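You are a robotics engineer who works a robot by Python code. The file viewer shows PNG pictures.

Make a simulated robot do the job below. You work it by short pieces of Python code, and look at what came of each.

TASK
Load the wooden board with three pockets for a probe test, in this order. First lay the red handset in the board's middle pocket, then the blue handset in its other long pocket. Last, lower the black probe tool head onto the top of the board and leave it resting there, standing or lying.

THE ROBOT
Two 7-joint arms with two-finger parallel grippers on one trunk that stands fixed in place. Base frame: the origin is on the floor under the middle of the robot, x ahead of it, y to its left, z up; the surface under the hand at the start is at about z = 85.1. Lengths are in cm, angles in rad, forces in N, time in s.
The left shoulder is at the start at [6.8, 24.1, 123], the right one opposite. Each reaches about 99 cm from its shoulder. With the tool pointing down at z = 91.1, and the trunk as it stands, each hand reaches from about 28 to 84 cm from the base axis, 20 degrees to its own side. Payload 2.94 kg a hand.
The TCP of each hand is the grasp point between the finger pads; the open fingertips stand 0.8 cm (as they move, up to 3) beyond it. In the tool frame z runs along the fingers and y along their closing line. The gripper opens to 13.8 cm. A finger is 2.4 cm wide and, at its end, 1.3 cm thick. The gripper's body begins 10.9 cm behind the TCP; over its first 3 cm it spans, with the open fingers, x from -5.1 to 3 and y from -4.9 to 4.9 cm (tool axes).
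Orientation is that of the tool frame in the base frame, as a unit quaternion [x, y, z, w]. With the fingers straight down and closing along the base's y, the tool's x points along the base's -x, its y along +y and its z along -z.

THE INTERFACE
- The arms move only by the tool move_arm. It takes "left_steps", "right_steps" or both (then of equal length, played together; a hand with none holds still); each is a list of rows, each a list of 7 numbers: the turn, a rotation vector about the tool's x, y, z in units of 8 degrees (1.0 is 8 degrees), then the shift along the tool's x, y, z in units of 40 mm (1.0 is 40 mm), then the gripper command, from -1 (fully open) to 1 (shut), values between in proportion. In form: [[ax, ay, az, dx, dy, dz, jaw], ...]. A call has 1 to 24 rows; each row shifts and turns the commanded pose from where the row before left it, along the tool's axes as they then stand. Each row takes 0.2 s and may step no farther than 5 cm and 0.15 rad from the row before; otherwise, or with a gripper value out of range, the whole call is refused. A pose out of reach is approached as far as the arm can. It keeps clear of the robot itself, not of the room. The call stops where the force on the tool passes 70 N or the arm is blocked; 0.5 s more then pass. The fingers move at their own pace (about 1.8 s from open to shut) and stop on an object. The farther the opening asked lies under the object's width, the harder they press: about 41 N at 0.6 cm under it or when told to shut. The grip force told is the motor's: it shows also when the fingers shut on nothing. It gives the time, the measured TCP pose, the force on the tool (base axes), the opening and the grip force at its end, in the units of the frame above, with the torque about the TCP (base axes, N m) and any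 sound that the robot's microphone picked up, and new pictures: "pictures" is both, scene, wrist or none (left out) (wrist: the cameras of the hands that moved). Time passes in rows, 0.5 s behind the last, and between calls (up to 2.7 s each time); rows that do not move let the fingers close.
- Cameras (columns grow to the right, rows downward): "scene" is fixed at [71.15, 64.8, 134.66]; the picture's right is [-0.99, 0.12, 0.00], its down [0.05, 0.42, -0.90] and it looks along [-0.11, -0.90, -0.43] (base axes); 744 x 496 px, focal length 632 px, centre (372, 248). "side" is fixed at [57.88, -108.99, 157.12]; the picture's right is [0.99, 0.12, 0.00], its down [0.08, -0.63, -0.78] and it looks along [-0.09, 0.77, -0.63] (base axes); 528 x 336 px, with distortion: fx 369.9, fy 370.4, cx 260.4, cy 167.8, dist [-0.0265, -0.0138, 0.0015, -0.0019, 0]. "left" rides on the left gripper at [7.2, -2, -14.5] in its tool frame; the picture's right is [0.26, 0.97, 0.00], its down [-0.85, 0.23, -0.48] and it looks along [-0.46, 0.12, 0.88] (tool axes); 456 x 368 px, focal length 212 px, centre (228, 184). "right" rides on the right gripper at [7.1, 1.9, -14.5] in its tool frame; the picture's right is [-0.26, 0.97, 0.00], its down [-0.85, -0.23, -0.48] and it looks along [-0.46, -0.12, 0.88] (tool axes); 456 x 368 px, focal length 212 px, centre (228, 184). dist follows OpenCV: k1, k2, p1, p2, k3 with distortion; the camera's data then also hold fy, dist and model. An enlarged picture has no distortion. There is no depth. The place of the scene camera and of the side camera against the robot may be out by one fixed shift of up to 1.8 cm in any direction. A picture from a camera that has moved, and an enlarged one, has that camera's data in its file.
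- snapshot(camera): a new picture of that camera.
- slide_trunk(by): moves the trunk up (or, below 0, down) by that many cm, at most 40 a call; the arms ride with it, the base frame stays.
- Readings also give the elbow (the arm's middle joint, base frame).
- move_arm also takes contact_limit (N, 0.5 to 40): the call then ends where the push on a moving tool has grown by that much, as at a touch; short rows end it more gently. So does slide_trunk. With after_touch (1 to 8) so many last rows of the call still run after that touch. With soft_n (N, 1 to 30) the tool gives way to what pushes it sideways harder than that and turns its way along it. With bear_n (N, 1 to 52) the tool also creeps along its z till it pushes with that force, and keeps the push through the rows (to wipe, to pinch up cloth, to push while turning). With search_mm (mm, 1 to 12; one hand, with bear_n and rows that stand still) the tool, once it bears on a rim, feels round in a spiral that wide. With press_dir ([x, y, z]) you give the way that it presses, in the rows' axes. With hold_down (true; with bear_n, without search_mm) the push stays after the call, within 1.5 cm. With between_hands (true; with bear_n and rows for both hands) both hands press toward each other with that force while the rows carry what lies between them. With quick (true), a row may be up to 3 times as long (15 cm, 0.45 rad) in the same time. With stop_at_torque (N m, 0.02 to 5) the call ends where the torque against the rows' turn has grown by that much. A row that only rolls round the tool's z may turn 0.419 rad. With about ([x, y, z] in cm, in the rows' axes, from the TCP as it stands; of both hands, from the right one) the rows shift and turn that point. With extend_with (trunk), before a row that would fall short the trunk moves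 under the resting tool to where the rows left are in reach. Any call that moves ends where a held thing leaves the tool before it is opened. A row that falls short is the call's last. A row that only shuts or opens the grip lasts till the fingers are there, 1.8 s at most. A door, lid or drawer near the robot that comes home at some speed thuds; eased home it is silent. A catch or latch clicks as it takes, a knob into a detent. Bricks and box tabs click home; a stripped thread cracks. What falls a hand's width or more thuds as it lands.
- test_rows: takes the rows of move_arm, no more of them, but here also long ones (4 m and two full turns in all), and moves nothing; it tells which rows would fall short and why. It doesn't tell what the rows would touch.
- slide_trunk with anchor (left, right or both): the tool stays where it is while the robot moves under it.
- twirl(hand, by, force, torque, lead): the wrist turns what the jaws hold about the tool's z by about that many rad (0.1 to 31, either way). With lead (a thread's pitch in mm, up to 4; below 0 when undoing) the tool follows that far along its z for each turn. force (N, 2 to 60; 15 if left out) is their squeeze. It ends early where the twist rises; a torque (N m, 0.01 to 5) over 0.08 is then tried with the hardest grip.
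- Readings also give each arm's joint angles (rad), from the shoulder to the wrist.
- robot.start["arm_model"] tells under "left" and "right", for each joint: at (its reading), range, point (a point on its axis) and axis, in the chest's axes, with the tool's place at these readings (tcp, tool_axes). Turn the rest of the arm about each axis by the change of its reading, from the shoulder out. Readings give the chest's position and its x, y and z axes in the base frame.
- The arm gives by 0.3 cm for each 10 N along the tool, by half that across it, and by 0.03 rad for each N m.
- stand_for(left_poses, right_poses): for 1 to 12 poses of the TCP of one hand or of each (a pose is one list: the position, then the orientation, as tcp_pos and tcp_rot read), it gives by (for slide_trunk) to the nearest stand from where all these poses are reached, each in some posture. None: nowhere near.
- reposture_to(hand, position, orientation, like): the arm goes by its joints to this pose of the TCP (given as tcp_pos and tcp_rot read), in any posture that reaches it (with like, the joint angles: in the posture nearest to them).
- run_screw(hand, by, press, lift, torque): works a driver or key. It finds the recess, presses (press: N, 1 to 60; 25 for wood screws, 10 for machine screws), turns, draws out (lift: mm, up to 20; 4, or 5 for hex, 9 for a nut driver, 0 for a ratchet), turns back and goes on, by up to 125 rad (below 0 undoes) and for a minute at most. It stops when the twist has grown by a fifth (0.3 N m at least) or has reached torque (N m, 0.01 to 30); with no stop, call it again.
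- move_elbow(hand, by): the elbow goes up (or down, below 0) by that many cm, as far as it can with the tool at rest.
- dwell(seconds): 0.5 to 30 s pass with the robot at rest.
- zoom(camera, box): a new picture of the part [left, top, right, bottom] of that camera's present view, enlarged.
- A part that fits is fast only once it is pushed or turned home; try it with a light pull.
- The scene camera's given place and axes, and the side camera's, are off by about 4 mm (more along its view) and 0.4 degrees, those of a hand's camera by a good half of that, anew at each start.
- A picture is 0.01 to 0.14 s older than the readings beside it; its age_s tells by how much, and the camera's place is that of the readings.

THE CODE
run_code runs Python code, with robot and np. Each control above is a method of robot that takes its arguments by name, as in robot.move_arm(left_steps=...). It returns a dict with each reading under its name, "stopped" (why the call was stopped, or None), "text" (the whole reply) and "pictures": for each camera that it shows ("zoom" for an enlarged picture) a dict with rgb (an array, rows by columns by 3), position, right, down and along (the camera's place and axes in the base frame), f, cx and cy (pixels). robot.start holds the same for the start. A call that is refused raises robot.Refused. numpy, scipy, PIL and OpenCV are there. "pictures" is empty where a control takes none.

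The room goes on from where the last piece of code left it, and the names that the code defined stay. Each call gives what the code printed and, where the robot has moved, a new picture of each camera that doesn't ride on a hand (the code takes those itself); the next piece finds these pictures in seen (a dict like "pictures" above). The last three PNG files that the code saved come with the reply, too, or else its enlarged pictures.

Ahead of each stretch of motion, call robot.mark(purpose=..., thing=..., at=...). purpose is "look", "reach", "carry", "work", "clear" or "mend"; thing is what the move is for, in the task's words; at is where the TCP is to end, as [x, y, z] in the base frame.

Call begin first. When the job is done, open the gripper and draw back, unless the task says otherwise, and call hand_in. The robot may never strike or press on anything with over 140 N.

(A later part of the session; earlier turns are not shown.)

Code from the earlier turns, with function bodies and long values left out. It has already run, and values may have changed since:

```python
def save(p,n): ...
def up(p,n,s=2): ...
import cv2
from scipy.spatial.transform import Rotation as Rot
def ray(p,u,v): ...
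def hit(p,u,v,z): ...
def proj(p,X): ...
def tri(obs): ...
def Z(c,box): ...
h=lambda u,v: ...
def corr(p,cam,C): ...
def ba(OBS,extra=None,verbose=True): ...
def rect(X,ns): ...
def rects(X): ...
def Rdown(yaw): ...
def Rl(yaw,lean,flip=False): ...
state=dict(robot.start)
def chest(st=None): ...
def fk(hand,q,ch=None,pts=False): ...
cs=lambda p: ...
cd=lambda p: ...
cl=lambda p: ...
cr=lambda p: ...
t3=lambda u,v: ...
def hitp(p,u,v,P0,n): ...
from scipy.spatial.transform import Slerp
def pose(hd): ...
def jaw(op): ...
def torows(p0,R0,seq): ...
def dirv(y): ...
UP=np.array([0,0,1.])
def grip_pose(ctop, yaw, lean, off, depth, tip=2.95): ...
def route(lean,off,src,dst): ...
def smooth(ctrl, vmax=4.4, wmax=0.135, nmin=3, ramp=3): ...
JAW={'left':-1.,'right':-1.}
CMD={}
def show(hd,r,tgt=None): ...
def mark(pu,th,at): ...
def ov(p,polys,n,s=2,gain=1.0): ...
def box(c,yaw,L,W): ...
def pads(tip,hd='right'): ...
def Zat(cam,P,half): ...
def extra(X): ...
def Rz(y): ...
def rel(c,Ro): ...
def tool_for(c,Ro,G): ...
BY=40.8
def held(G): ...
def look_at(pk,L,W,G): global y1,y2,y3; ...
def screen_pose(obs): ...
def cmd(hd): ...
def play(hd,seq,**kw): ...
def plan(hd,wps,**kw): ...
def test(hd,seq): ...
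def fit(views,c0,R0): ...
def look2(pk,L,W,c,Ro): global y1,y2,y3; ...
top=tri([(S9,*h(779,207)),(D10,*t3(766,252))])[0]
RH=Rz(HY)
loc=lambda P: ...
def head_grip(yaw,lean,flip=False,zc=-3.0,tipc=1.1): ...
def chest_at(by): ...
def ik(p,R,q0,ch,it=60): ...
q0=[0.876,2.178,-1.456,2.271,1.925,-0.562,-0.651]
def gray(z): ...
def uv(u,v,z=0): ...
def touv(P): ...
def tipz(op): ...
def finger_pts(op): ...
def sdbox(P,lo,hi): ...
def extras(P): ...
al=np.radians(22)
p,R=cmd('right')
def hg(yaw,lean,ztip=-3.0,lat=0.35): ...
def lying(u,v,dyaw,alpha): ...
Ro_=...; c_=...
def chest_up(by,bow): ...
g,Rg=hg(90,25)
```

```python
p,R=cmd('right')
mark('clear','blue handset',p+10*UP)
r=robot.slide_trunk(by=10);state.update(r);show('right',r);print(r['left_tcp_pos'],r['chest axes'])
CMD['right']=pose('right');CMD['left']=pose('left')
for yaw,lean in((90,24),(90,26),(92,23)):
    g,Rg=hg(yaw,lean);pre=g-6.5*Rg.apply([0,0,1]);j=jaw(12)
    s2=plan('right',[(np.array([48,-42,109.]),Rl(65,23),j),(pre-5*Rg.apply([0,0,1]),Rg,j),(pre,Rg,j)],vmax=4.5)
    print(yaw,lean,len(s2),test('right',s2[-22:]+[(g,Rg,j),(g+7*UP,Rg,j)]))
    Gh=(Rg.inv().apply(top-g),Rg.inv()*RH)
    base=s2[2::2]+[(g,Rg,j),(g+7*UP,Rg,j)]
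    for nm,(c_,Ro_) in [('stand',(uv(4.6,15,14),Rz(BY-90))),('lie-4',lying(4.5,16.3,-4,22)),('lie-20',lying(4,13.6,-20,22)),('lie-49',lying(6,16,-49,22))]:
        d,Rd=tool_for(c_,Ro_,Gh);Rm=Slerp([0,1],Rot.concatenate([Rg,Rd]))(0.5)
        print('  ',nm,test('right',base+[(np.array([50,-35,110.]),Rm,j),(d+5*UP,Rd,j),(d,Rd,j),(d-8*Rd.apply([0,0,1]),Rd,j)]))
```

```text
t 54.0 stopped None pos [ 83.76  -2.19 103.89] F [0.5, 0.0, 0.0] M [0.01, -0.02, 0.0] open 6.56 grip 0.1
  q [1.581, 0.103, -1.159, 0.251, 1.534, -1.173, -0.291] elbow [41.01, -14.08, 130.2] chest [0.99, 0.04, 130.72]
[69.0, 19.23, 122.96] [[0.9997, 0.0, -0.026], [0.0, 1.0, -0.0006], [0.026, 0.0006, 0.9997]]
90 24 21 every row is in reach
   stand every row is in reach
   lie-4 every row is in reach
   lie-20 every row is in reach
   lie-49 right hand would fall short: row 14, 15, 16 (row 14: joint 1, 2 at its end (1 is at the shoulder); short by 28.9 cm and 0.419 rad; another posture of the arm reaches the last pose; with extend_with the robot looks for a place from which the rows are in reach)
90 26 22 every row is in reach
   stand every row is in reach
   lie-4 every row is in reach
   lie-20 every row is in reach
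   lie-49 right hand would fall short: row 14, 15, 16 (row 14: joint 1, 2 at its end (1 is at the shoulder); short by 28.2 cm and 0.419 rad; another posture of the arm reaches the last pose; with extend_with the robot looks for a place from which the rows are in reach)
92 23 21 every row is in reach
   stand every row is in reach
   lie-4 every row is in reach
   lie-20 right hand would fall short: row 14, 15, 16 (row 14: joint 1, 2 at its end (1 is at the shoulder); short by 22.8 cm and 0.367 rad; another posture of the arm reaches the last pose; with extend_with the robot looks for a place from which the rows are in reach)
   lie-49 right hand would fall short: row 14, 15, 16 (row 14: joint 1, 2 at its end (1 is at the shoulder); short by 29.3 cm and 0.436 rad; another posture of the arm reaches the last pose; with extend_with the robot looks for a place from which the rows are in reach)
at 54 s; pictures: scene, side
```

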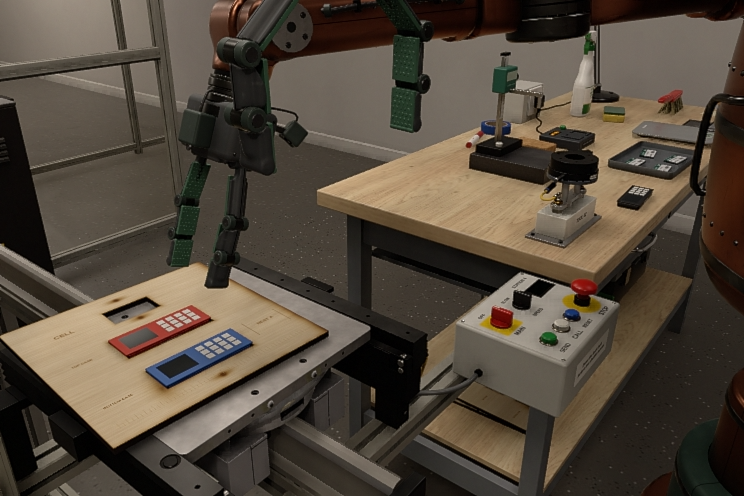

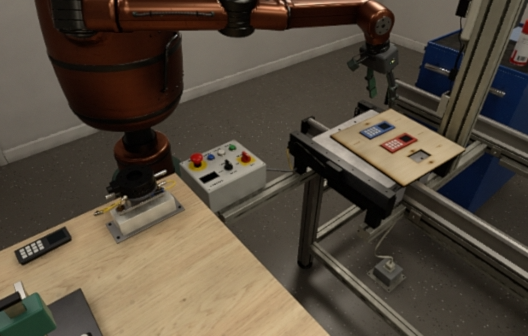

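```python
g,Rg=hg(90,24);Gh=(Rg.inv().apply(top-g),Rg.inv()*RH)
qg,e,P=ik(g+7*UP,Rg,q0,chest());print(qg.round(2),e)
def track(seq,q,every=3):
    for i,(p_,R_,_) in enumerate(seq):
        q,e,P=ik(p_,R_,q,chest(),it=15)
        if i%every==0 or i==len(seq)-1: print('   ',i,q.round(2),round(e,3),'elb',P[3].round(0),'wr',P[5].round(0))
    return q
for nm,(c_,Ro_) in [('stand',(uv(4.6,15,14),Rz(BY-90))),('lie20',lying(5,20.7,20,22)),('lie-4',lying(4.5,16.3,-4,22)),('lie-20',lying(4,13.6,-20,22))]:
    d,Rd=tool_for(c_,Ro_,Gh);print(nm,np.degrees((Rd*Rg.inv()).magnitude()).round(0))
    track(smooth([(g+7*UP,Rg,1),(d+4*UP,Rd,1)]),qg)
```

```text
[ 1.1   2.42 -1.51  2.48  2.24 -1.   -1.57] 7.202915348959934e-05
stand 94.0
    0 [ 1.11  2.4  -1.5   2.48  2.24 -0.98 -1.51] 0.0 elb [ -9. -55. 149.] wr [ 21. -55. 130.]
    3 [ 1.09  2.2  -1.36  2.5   2.1  -0.83 -0.98] 0.0 elb [ -3. -58. 147.] wr [ 28. -50. 130.]
    6 [ 1.04  1.9  -1.21  2.46  1.73 -0.8  -0.22] 0.0 elb [  7. -60. 143.] wr [ 36. -43. 130.]
    9 [ 1.09  1.54 -1.15  2.29  1.42 -0.98  0.37] 0.0 elb [ 19. -59. 136.] wr [ 45. -35. 130.]
    12 [ 1.21  1.19 -1.18  2.    1.26 -1.16  0.74] 0.0 elb [ 30. -53. 132.] wr [ 55. -27. 130.]
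    15 [ 1.36  0.84 -1.26  1.56  1.19 -1.25  0.95] 0.0 elb [ 38. -42. 131.] wr [ 65. -18. 130.]
    18 [ 1.45  0.6  -1.3   1.16  1.21 -1.26  0.99] 0.0 elb [ 42. -33. 131.] wr [ 72. -13. 131.]
lie20 91.0
    0 [ 1.11  2.4  -1.5   2.48  2.23 -0.98 -1.56] 0.0 elb [ -9. -55. 149.] wr [ 21. -55. 130.]
    3 [ 1.12  2.18 -1.43  2.49  2.03 -0.81 -1.44] 0.0 elb [ -2. -58. 147.] wr [ 28. -50. 129.]
    6 [ 1.06  1.89 -1.34  2.4   1.7  -0.7  -1.3 ] 0.0 elb [  8. -60. 142.] wr [ 37. -45. 127.]
    9 [ 1.04  1.59 -1.28  2.2   1.42 -0.66 -1.32] 0.0 elb [ 17. -60. 136.] wr [ 45. -41. 125.]
    12 [ 1.06  1.3  -1.26  1.91  1.29 -0.61 -1.53] 0.0 elb [ 25. -56. 130.] wr [ 55. -37. 121.]
    15 [ 1.13  1.   -1.26  1.49  1.42 -0.5  -2.  ] 0.0 elb [ 33. -49. 126.] wr [ 64. -34. 118.]
    18 [ 1.13  0.77 -1.12  1.13  1.62 -0.54 -2.49] 0.0 elb [ 37. -42. 123.] wr [ 71. -32. 115.]
lie-4 78.0
    0 [ 1.11  2.4  -1.5   2.49  2.22 -0.97 -1.55] 0.0 elb [ -9. -55. 149.] wr [ 21. -55. 130.]
    3 [ 1.07  2.2  -1.39  2.51  1.95 -0.79 -1.29] 0.074 elb [ -2. -58. 147.] wr [ 28. -50. 130.]
    6 [ 0.98  1.89 -1.26  2.51  1.44 -0.74 -0.93] 0.0 elb [  8. -60. 142.] wr [ 35. -42. 128.]
    9 [ 0.96  1.55 -1.21  2.34  1.05 -0.84 -0.8 ] 0.0 elb [ 17. -60. 134.] wr [ 42. -35. 125.]
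    12 [ 0.99  1.24 -1.22  2.08  0.79 -0.88 -0.87] 0.0 elb [ 26. -55. 127.] wr [ 50. -30. 122.]
    15 [ 1.03  0.96 -1.25  1.73  0.59 -0.78 -1.01] 0.0 elb [ 32. -49. 122.] wr [ 58. -24. 118.]
    18 [ 1.06  0.79 -1.25  1.46  0.5  -0.66 -1.11] 0.0 elb [ 35. -43. 120.] wr [ 63. -22. 115.]
lie-20 72.0
    0 [ 1.1   2.4  -1.5   2.49  2.22 -0.97 -1.54] 0.0 elb [ -9. -55. 149.] wr [ 21. -55. 130.]
    3 [ 1.03  2.19 -1.35  2.51  1.87 -0.77 -1.17] 0.15 elb [ -2. -58. 148.] wr [ 28. -50. 130.]
    6 [ 0.92  1.83 -1.19  2.51  1.27 -0.83 -0.68] 0.078 elb [  9. -61. 141.] wr [ 36. -40. 128.]
    9 [ 0.94  1.42 -1.18  2.37  0.89 -1.06 -0.56] 0.0 elb [ 21. -59. 131.] wr [ 42. -30. 125.]
    12 [ 1.02  1.08 -1.25  2.07  0.61 -1.14 -0.61] 0.0 elb [ 30. -52. 125.] wr [ 50. -23. 121.]
    15 [ 1.08  0.8  -1.31  1.68  0.38 -1.05 -0.7 ] 0.0 elb [ 35. -43. 121.] wr [ 57. -16. 117.]
    17 [ 1.09  0.71 -1.32  1.53  0.32 -0.99 -0.73] 0.0 elb [ 37. -41. 120.] wr [ 60. -14. 115.]
at 54 s; pictures: none, as the robot has not moved
```

```python
pre=g-6.5*Rg.apply([0,0,1]);j=jaw(12)
seq=plan('right',[(np.array([50,-45,108.]),Rl(65,23),j),(pre-5*Rg.apply([0,0,1]),Rg,j),(pre,Rg,j)],vmax=4.5);tt=test('right',seq);print(len(seq),tt)
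assert 'every row' in tt
mark('reach','black probe tool head',g);r=play('right',seq)
th=np.linspace(0,2*np.pi,48,endpoint=False)
circ=lambda r_,z,x=0:np.c_[x+r_*np.cos(th),r_*np.sin(th),z+0*th]
def head_polys(c,Ro): return [c+Ro.apply(circ(4.4,0)),c+Ro.apply(circ(4.7,-4))]
y1=Zat('scene',top+1*UP,10);y2=Zat('side',top,12);y3=robot.snapshot(camera='right')['pictures']['right']
pl=pads(tipz(state['right_opening']))+head_polys(top,RH)
ov(cs(y1),pl,'a.png',2,1.7);ov(cd(y2),pl,'b.png',3,1.7);ov(cr(y3),pl,'c.png',3,1.7)
```

```text
22 every row is in reach
t 59.0 stopped None pos [ 20.41 -47.62 105.82] F [0.2, -0.3, -0.6] M [0.0, 0.04, 0.05] open 12.05 grip 0.1
  q [0.901, 2.4, -1.407, 2.4, 2.328, -0.932, -1.709] elbow [-7.24, -53.91, 151.81] chest [0.82, 0.06, 130.75]
  err [-0.13  0.16  0.17] [-0.25 -0.08 -0.02]
   {"right joints allow a turn about the tool's z of": [5.061, -1.396]}
at 59 s; pictures: scene, side, a.png, b.png, c.png
```

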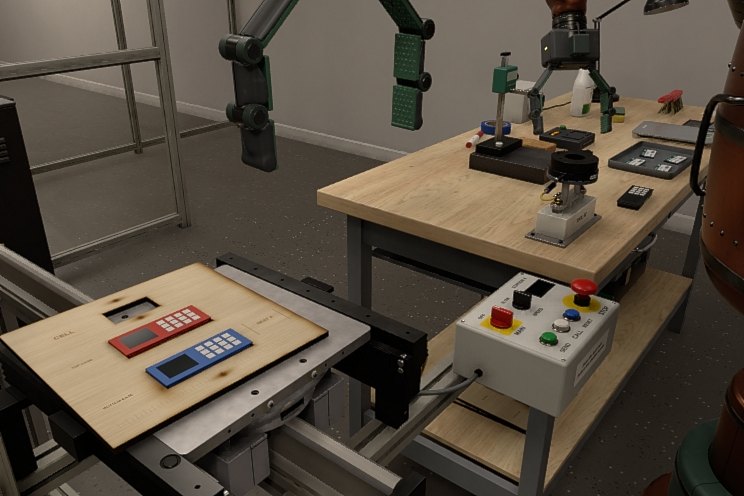

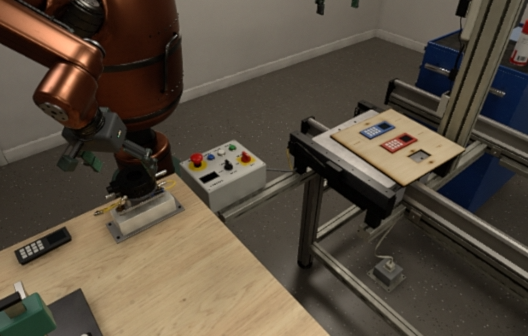

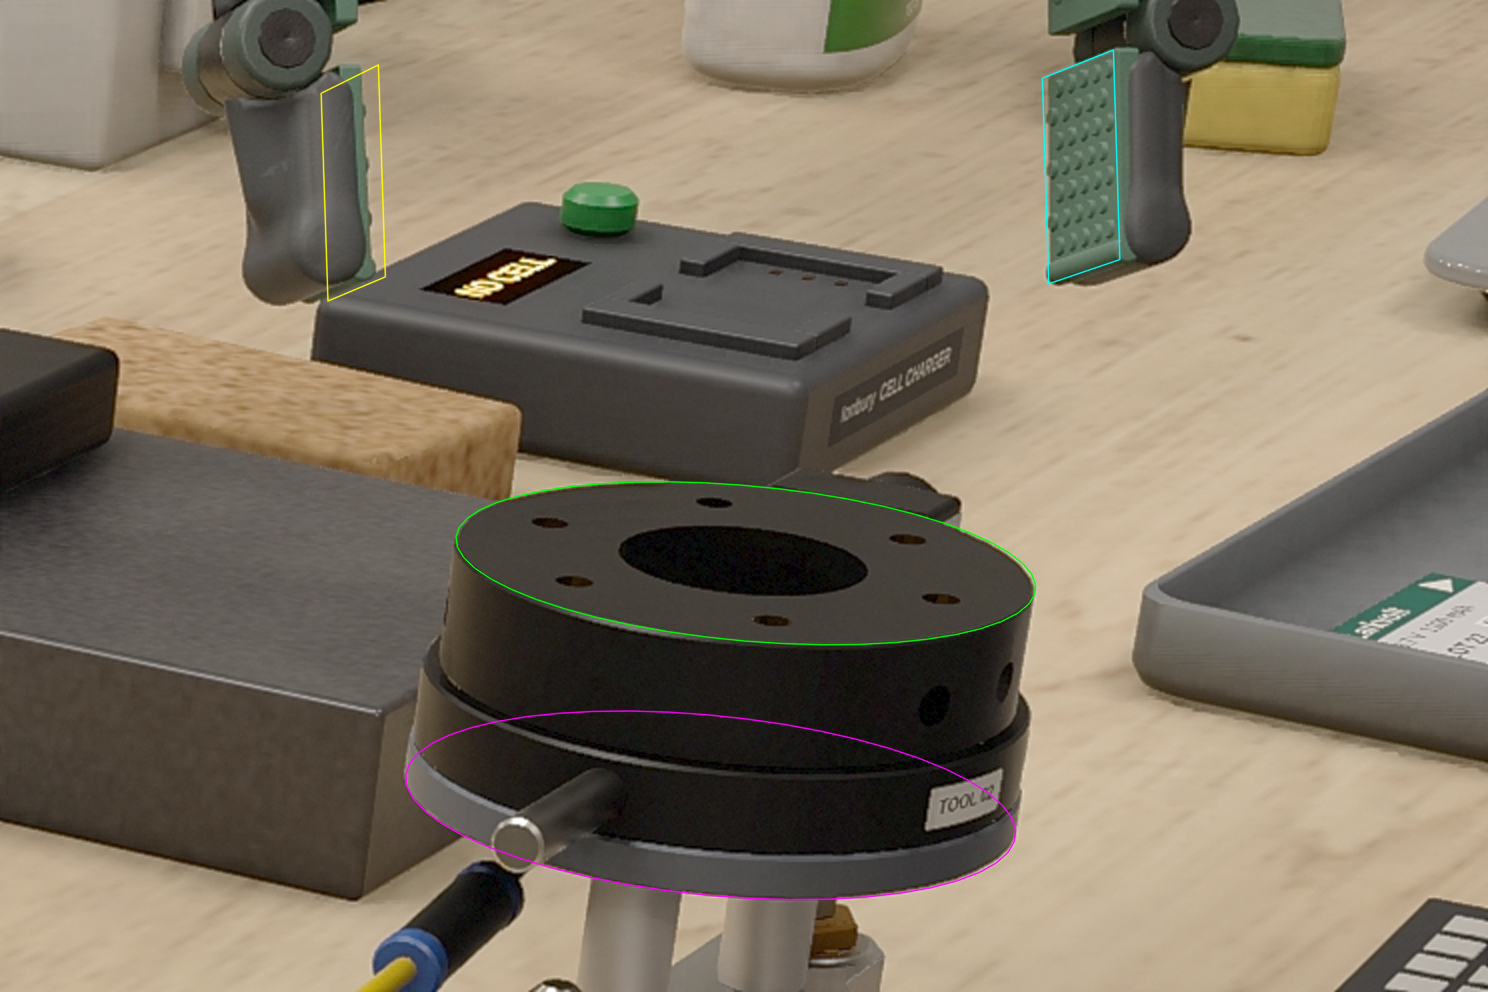

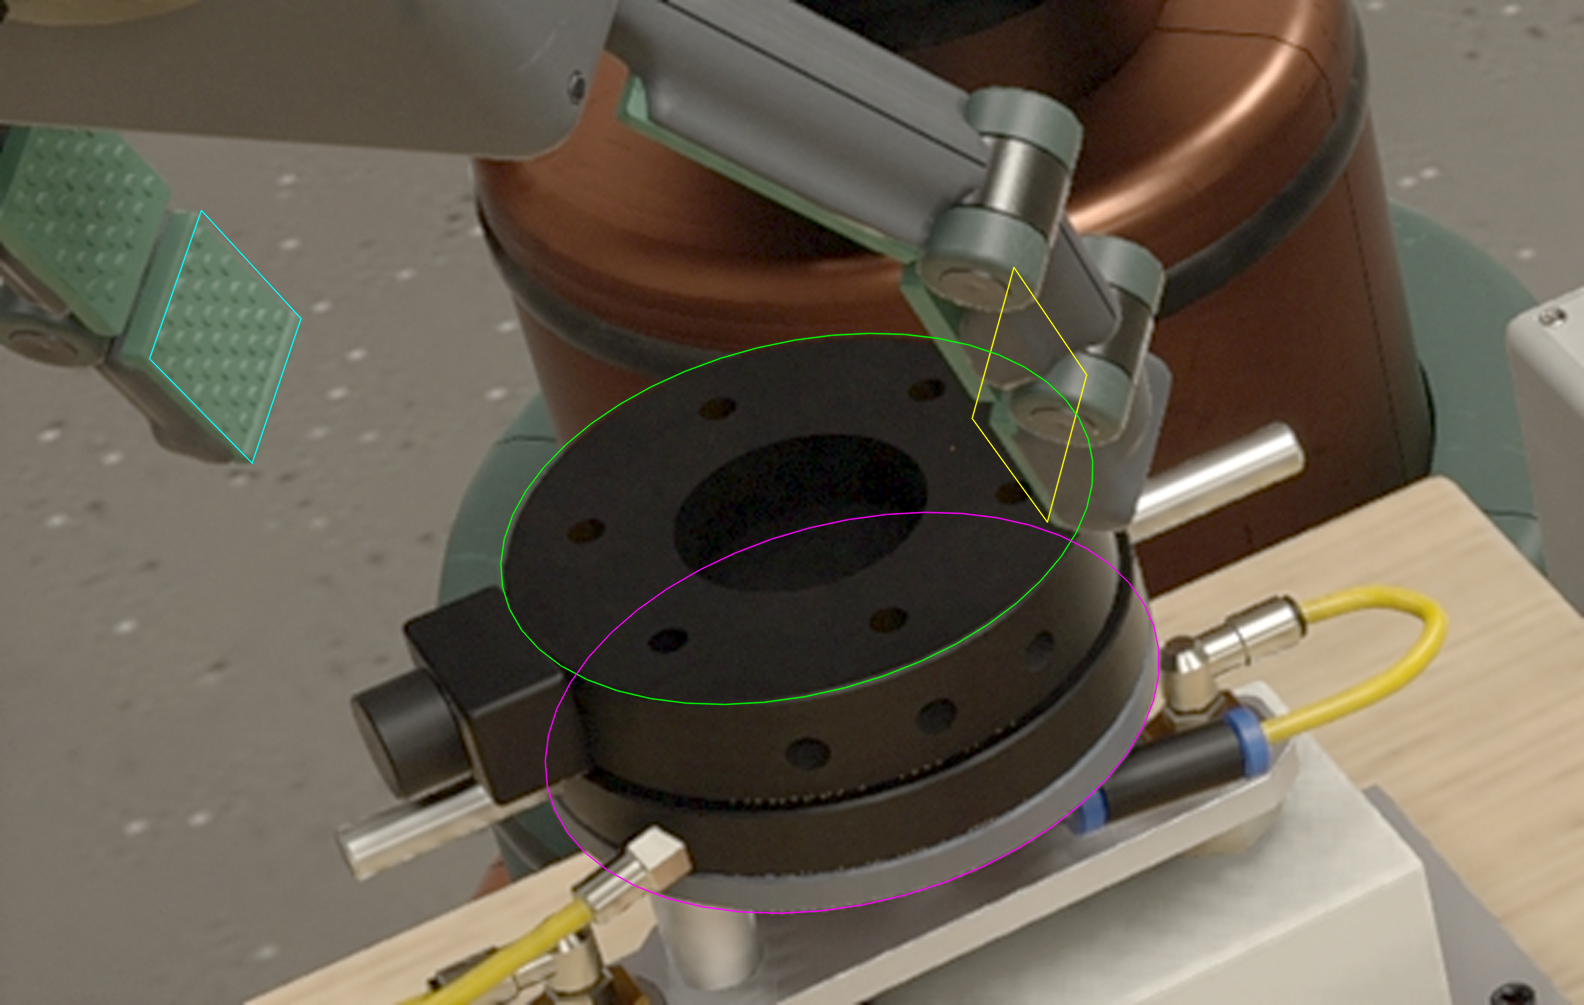

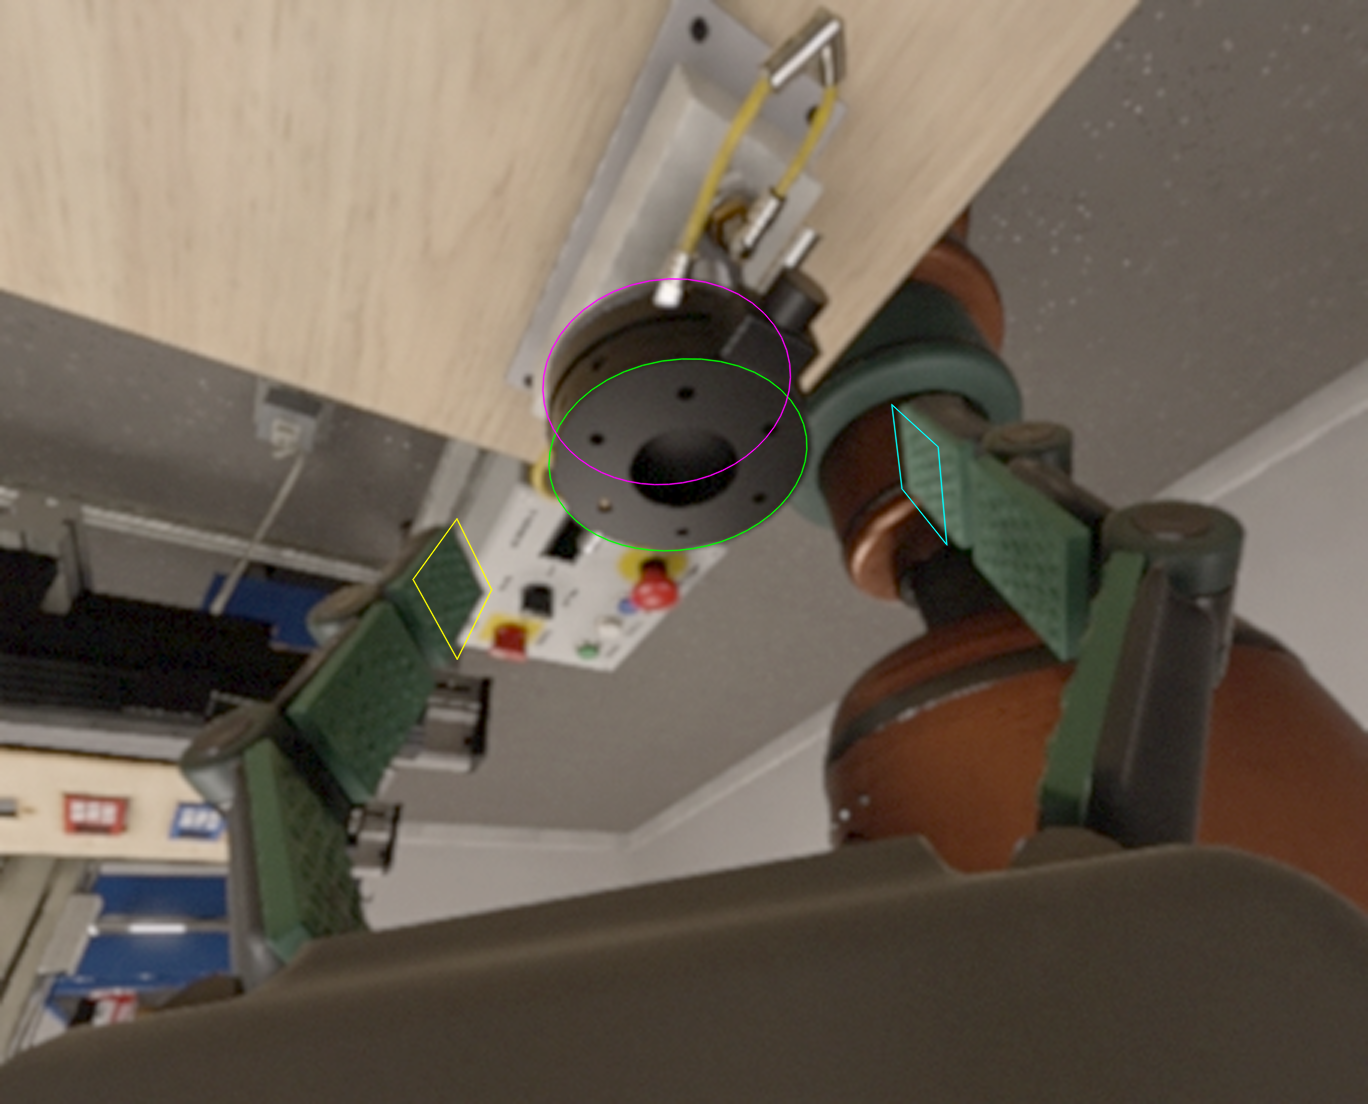

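```python
g2=g+[0.03,-0.05,-0.2]
r=play('right',plan('right',[(g2,Rg,jaw(11.3))],vmax=1.6,ramp=2),contact_limit=8)
if r['stopped'] is None: r=play('right',[(*cmd('right'),1.0)])
y1=Zat('scene',top-2*UP,10);y2=Zat('side',top-2*UP,12);y3=Zat('right',top-1*UP,9)
pl=head_polys(top,RH)
ov(cs(y1),pl,'a.png',2,1.7);ov(cd(y2),pl,'b.png',3,1.7);ov(cr(y3),pl,'c.png',3,1.7)
```

```text
t 62.1 stopped None pos [ 20.51 -45.02  99.72] F [-0.9, 1.0, -0.6] M [0.03, -0.01, -0.02] open 11.45 grip 0.0
  q [0.803, 2.274, -1.471, 2.463, 2.162, -0.721, -1.606] elbow [-3.5, -56.69, 150.23] chest [0.85, 0.03, 130.75]
  err [-0.06  0.17  0.21] [ 0.    0.02 -0.08]
   {"right joints allow a turn about the tool's z of": [5.061, -1.396]}
t 63.3 stopped None pos [ 20.53 -45.04  99.7 ] F [-1.2, 0.8, 0.7] M [0.01, 0.01, 0.01] open 9.28 grip 39.3
  q [0.805, 2.272, -1.471, 2.459, 2.164, -0.723, -1.607] elbow [-3.15, -56.39, 149.89] chest [0.83, 0.06, 130.75]
  err [-0.04  0.15  0.19] [ 0.    0.02 -0.08]
   {'left_mean force': [-0.12, 0.06, -0.08], 'right_mean force': [-0.16, 0.3, 0.55], "right joints allow a turn about the tool's z of": [5.061, -1.396]}
at 63 s; pictures: scene, side, a.png, b.png, c.png
```

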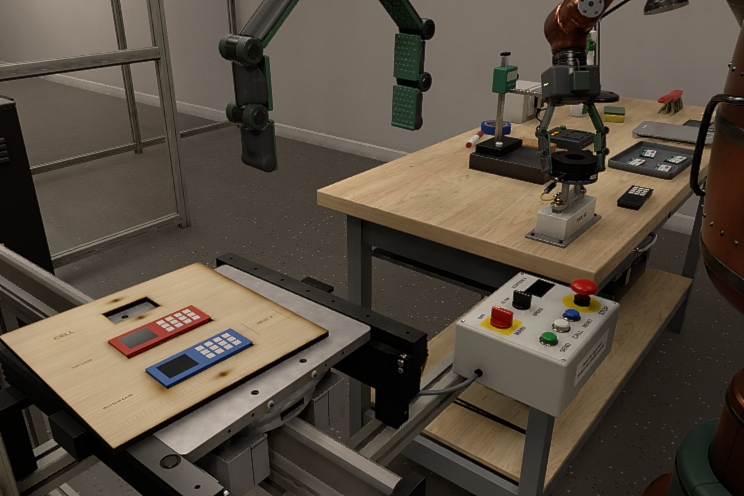

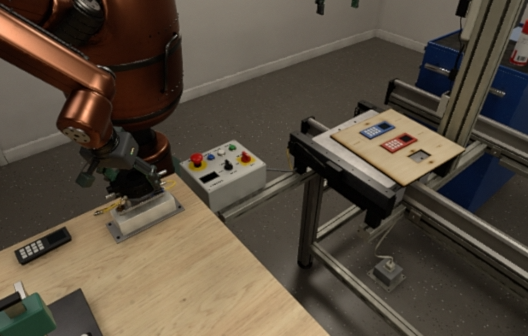

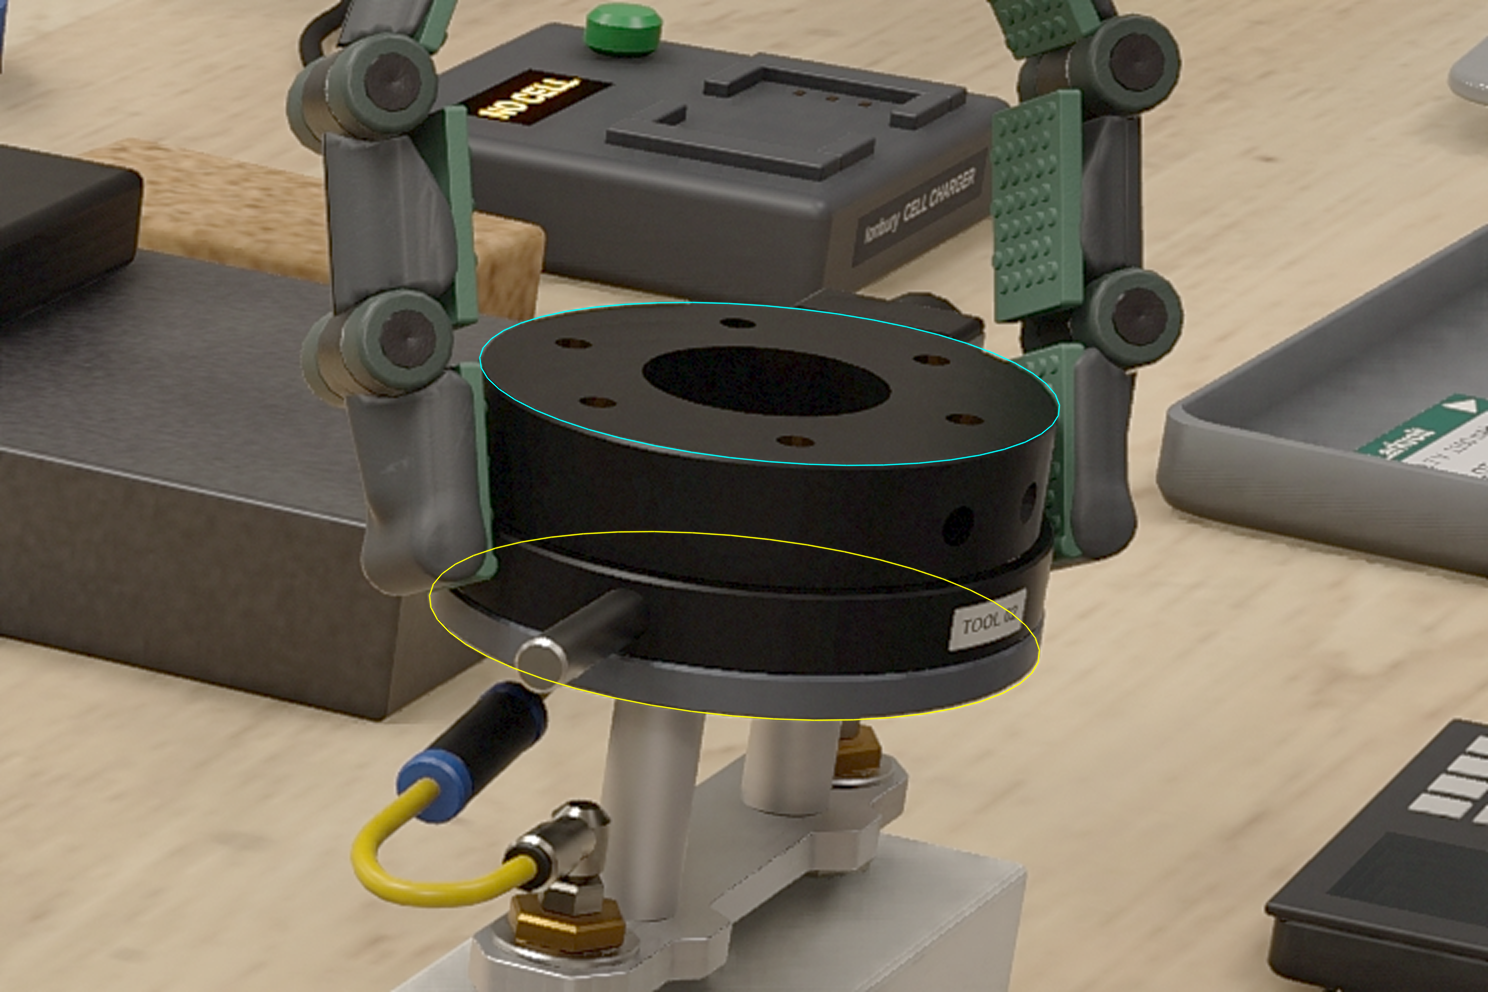

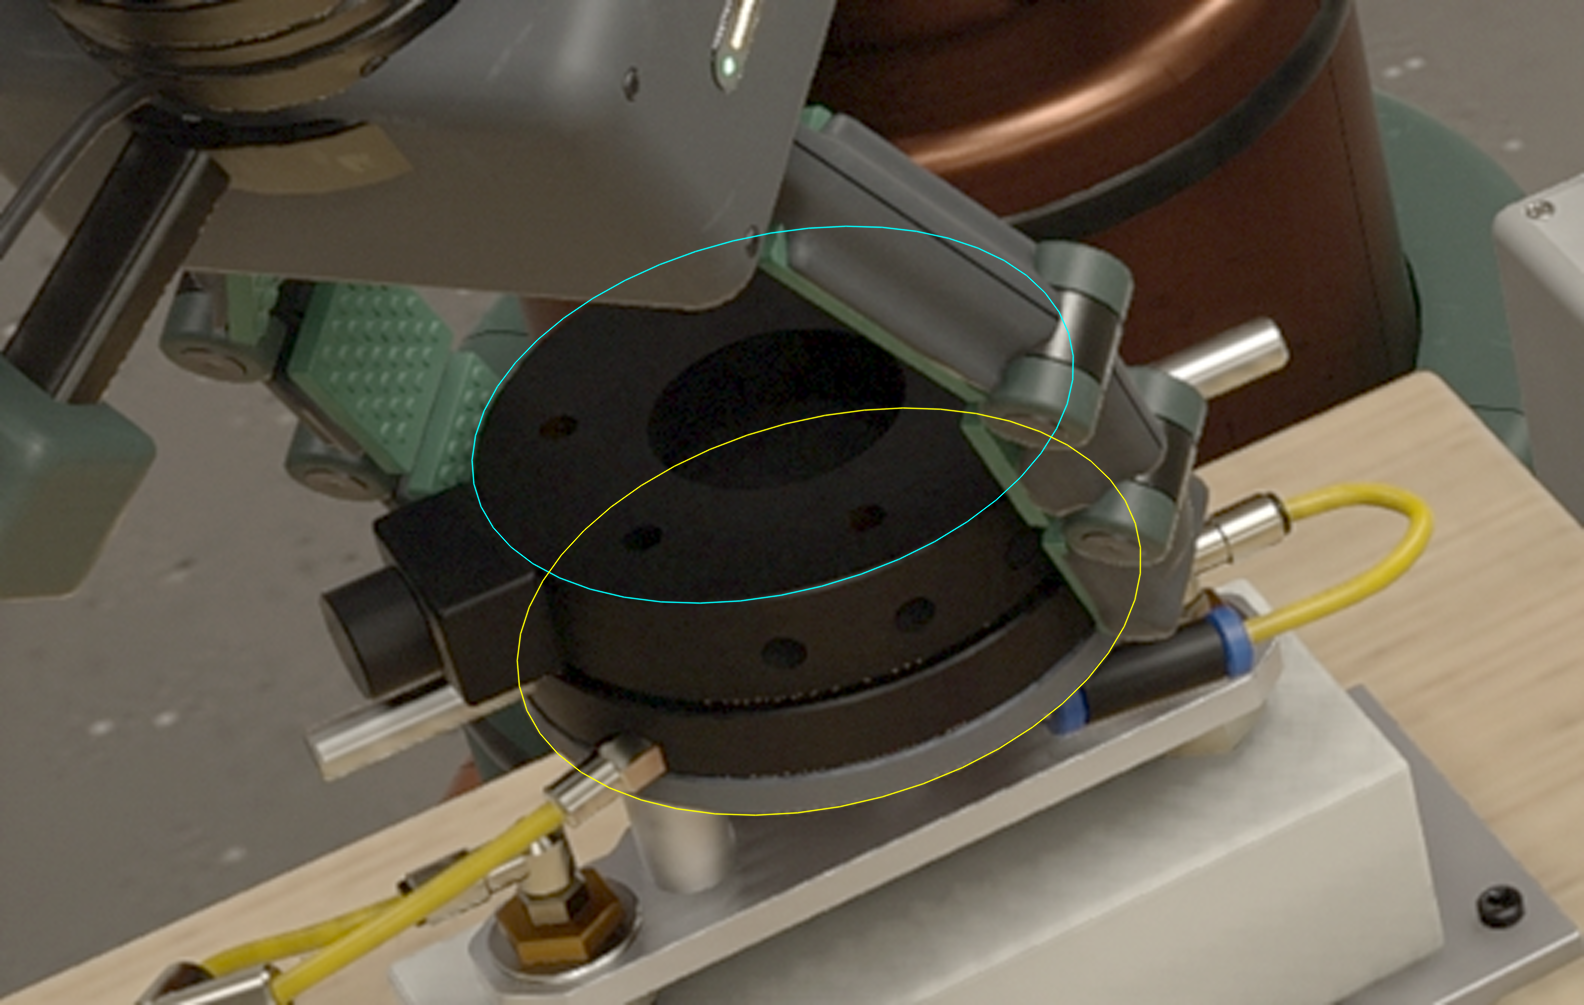

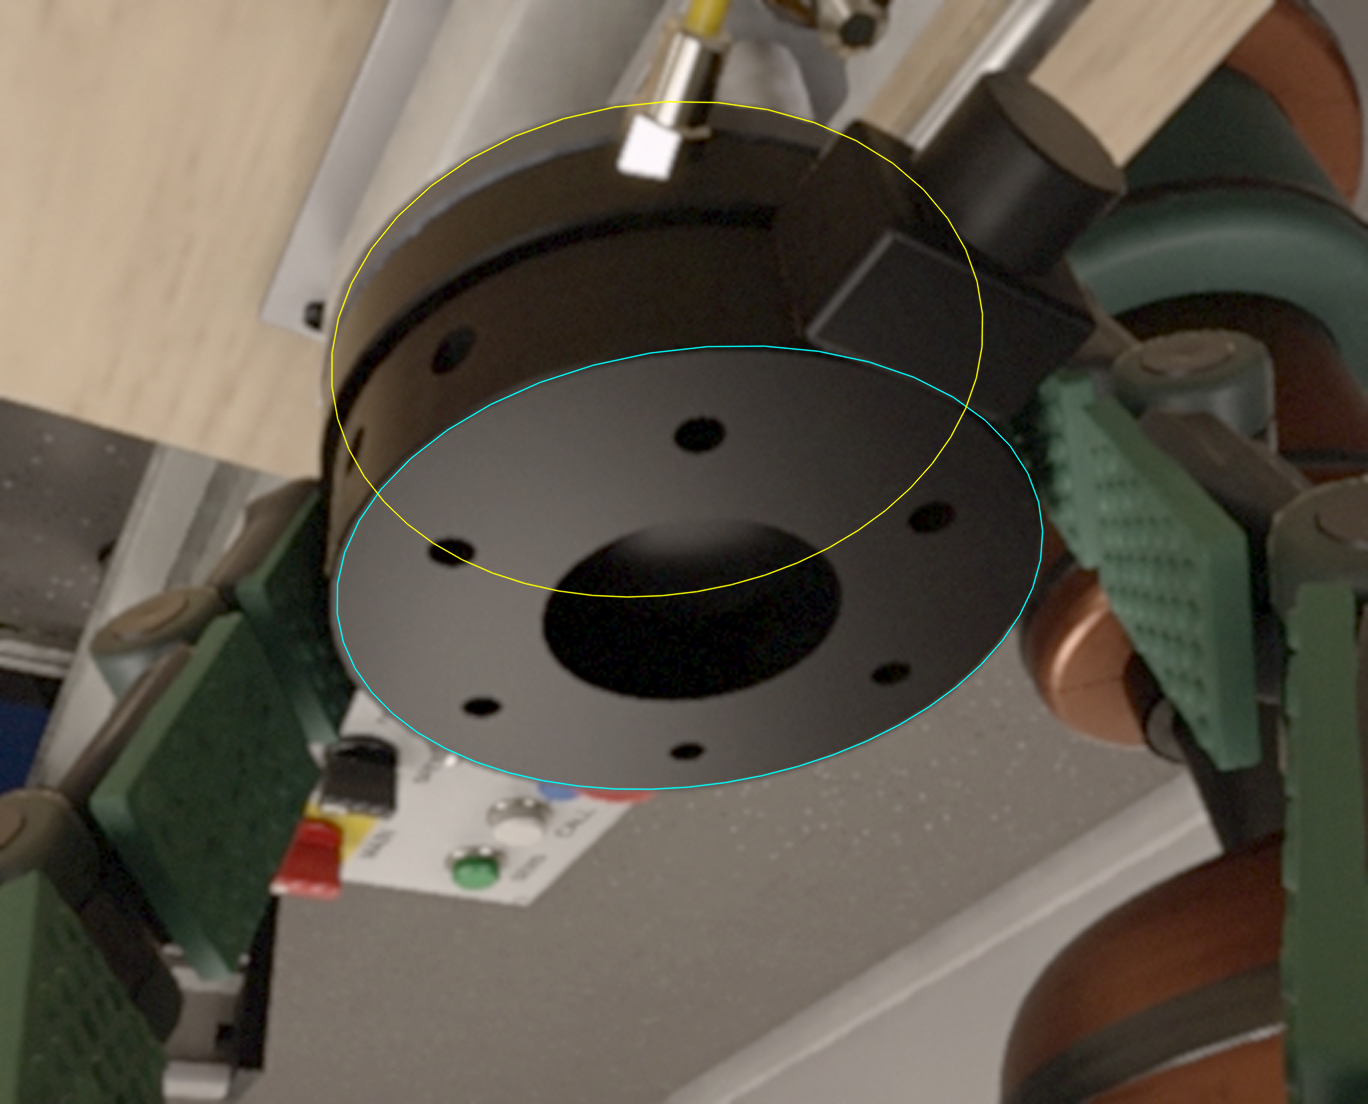

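```python
Gh=rel(top,RH);p,R=cmd('right')
bxh=[170,80,290,200];a0=gray(Z('right',bxh))
mark('carry','black probe tool head',p+7*UP)
seq=plan('right',[(p+7*UP,R,1.0)],vmax=0.6,ramp=2)
r=play('right',seq+[seq[-1]]*2,contact_limit=25)
def slipchk():
    a1=gray(Z('right',bxh));m=cv2.matchTemplate(a1,a0[110:270,140:320],cv2.TM_CCOEFF_NORMED);_,mv,_,ml=cv2.minMaxLoc(m);print('match',round(mv,3),ml[0]-140,ml[1]-110)
slipchk()
c,Ro=held(Gh)
y1=Zat('scene',c-10*UP,10);y2=Zat('side',c-10*UP,11);y3=Z('right',[130,0,330,200])
pl=head_polys(c,Ro)
ov(cs(y1),pl,'a.png',2,1.4);ov(cd(y2),pl,'b.png',3,1.4);ov(cr(y3),pl,'c.png',3,1.5)
```

```text
t 67.7 stopped None pos [ 20.57 -44.99 106.66] F [0.3, -0.8, -7.8] M [-0.04, -0.06, 0.0] open 9.25 grip 37.9
  q [0.904, 2.421, -1.354, 2.475, 2.327, -0.923, -1.632] elbow [-7.62, -53.43, 151.93] chest [0.98, -0.13, 130.69]
  err [0.   0.2  0.15] [ 0.    0.02 -0.08]
   {'left_mean force': [0.06, 0.1, 0.02], 'right_mean force': [-0.01, 0.03, -8.21], "right joints allow a turn about the tool's z of": [5.061, -1.571]}
match 0.993 -2 -1
at 68 s; pictures: scene, side, a.png, b.png, c.png
```

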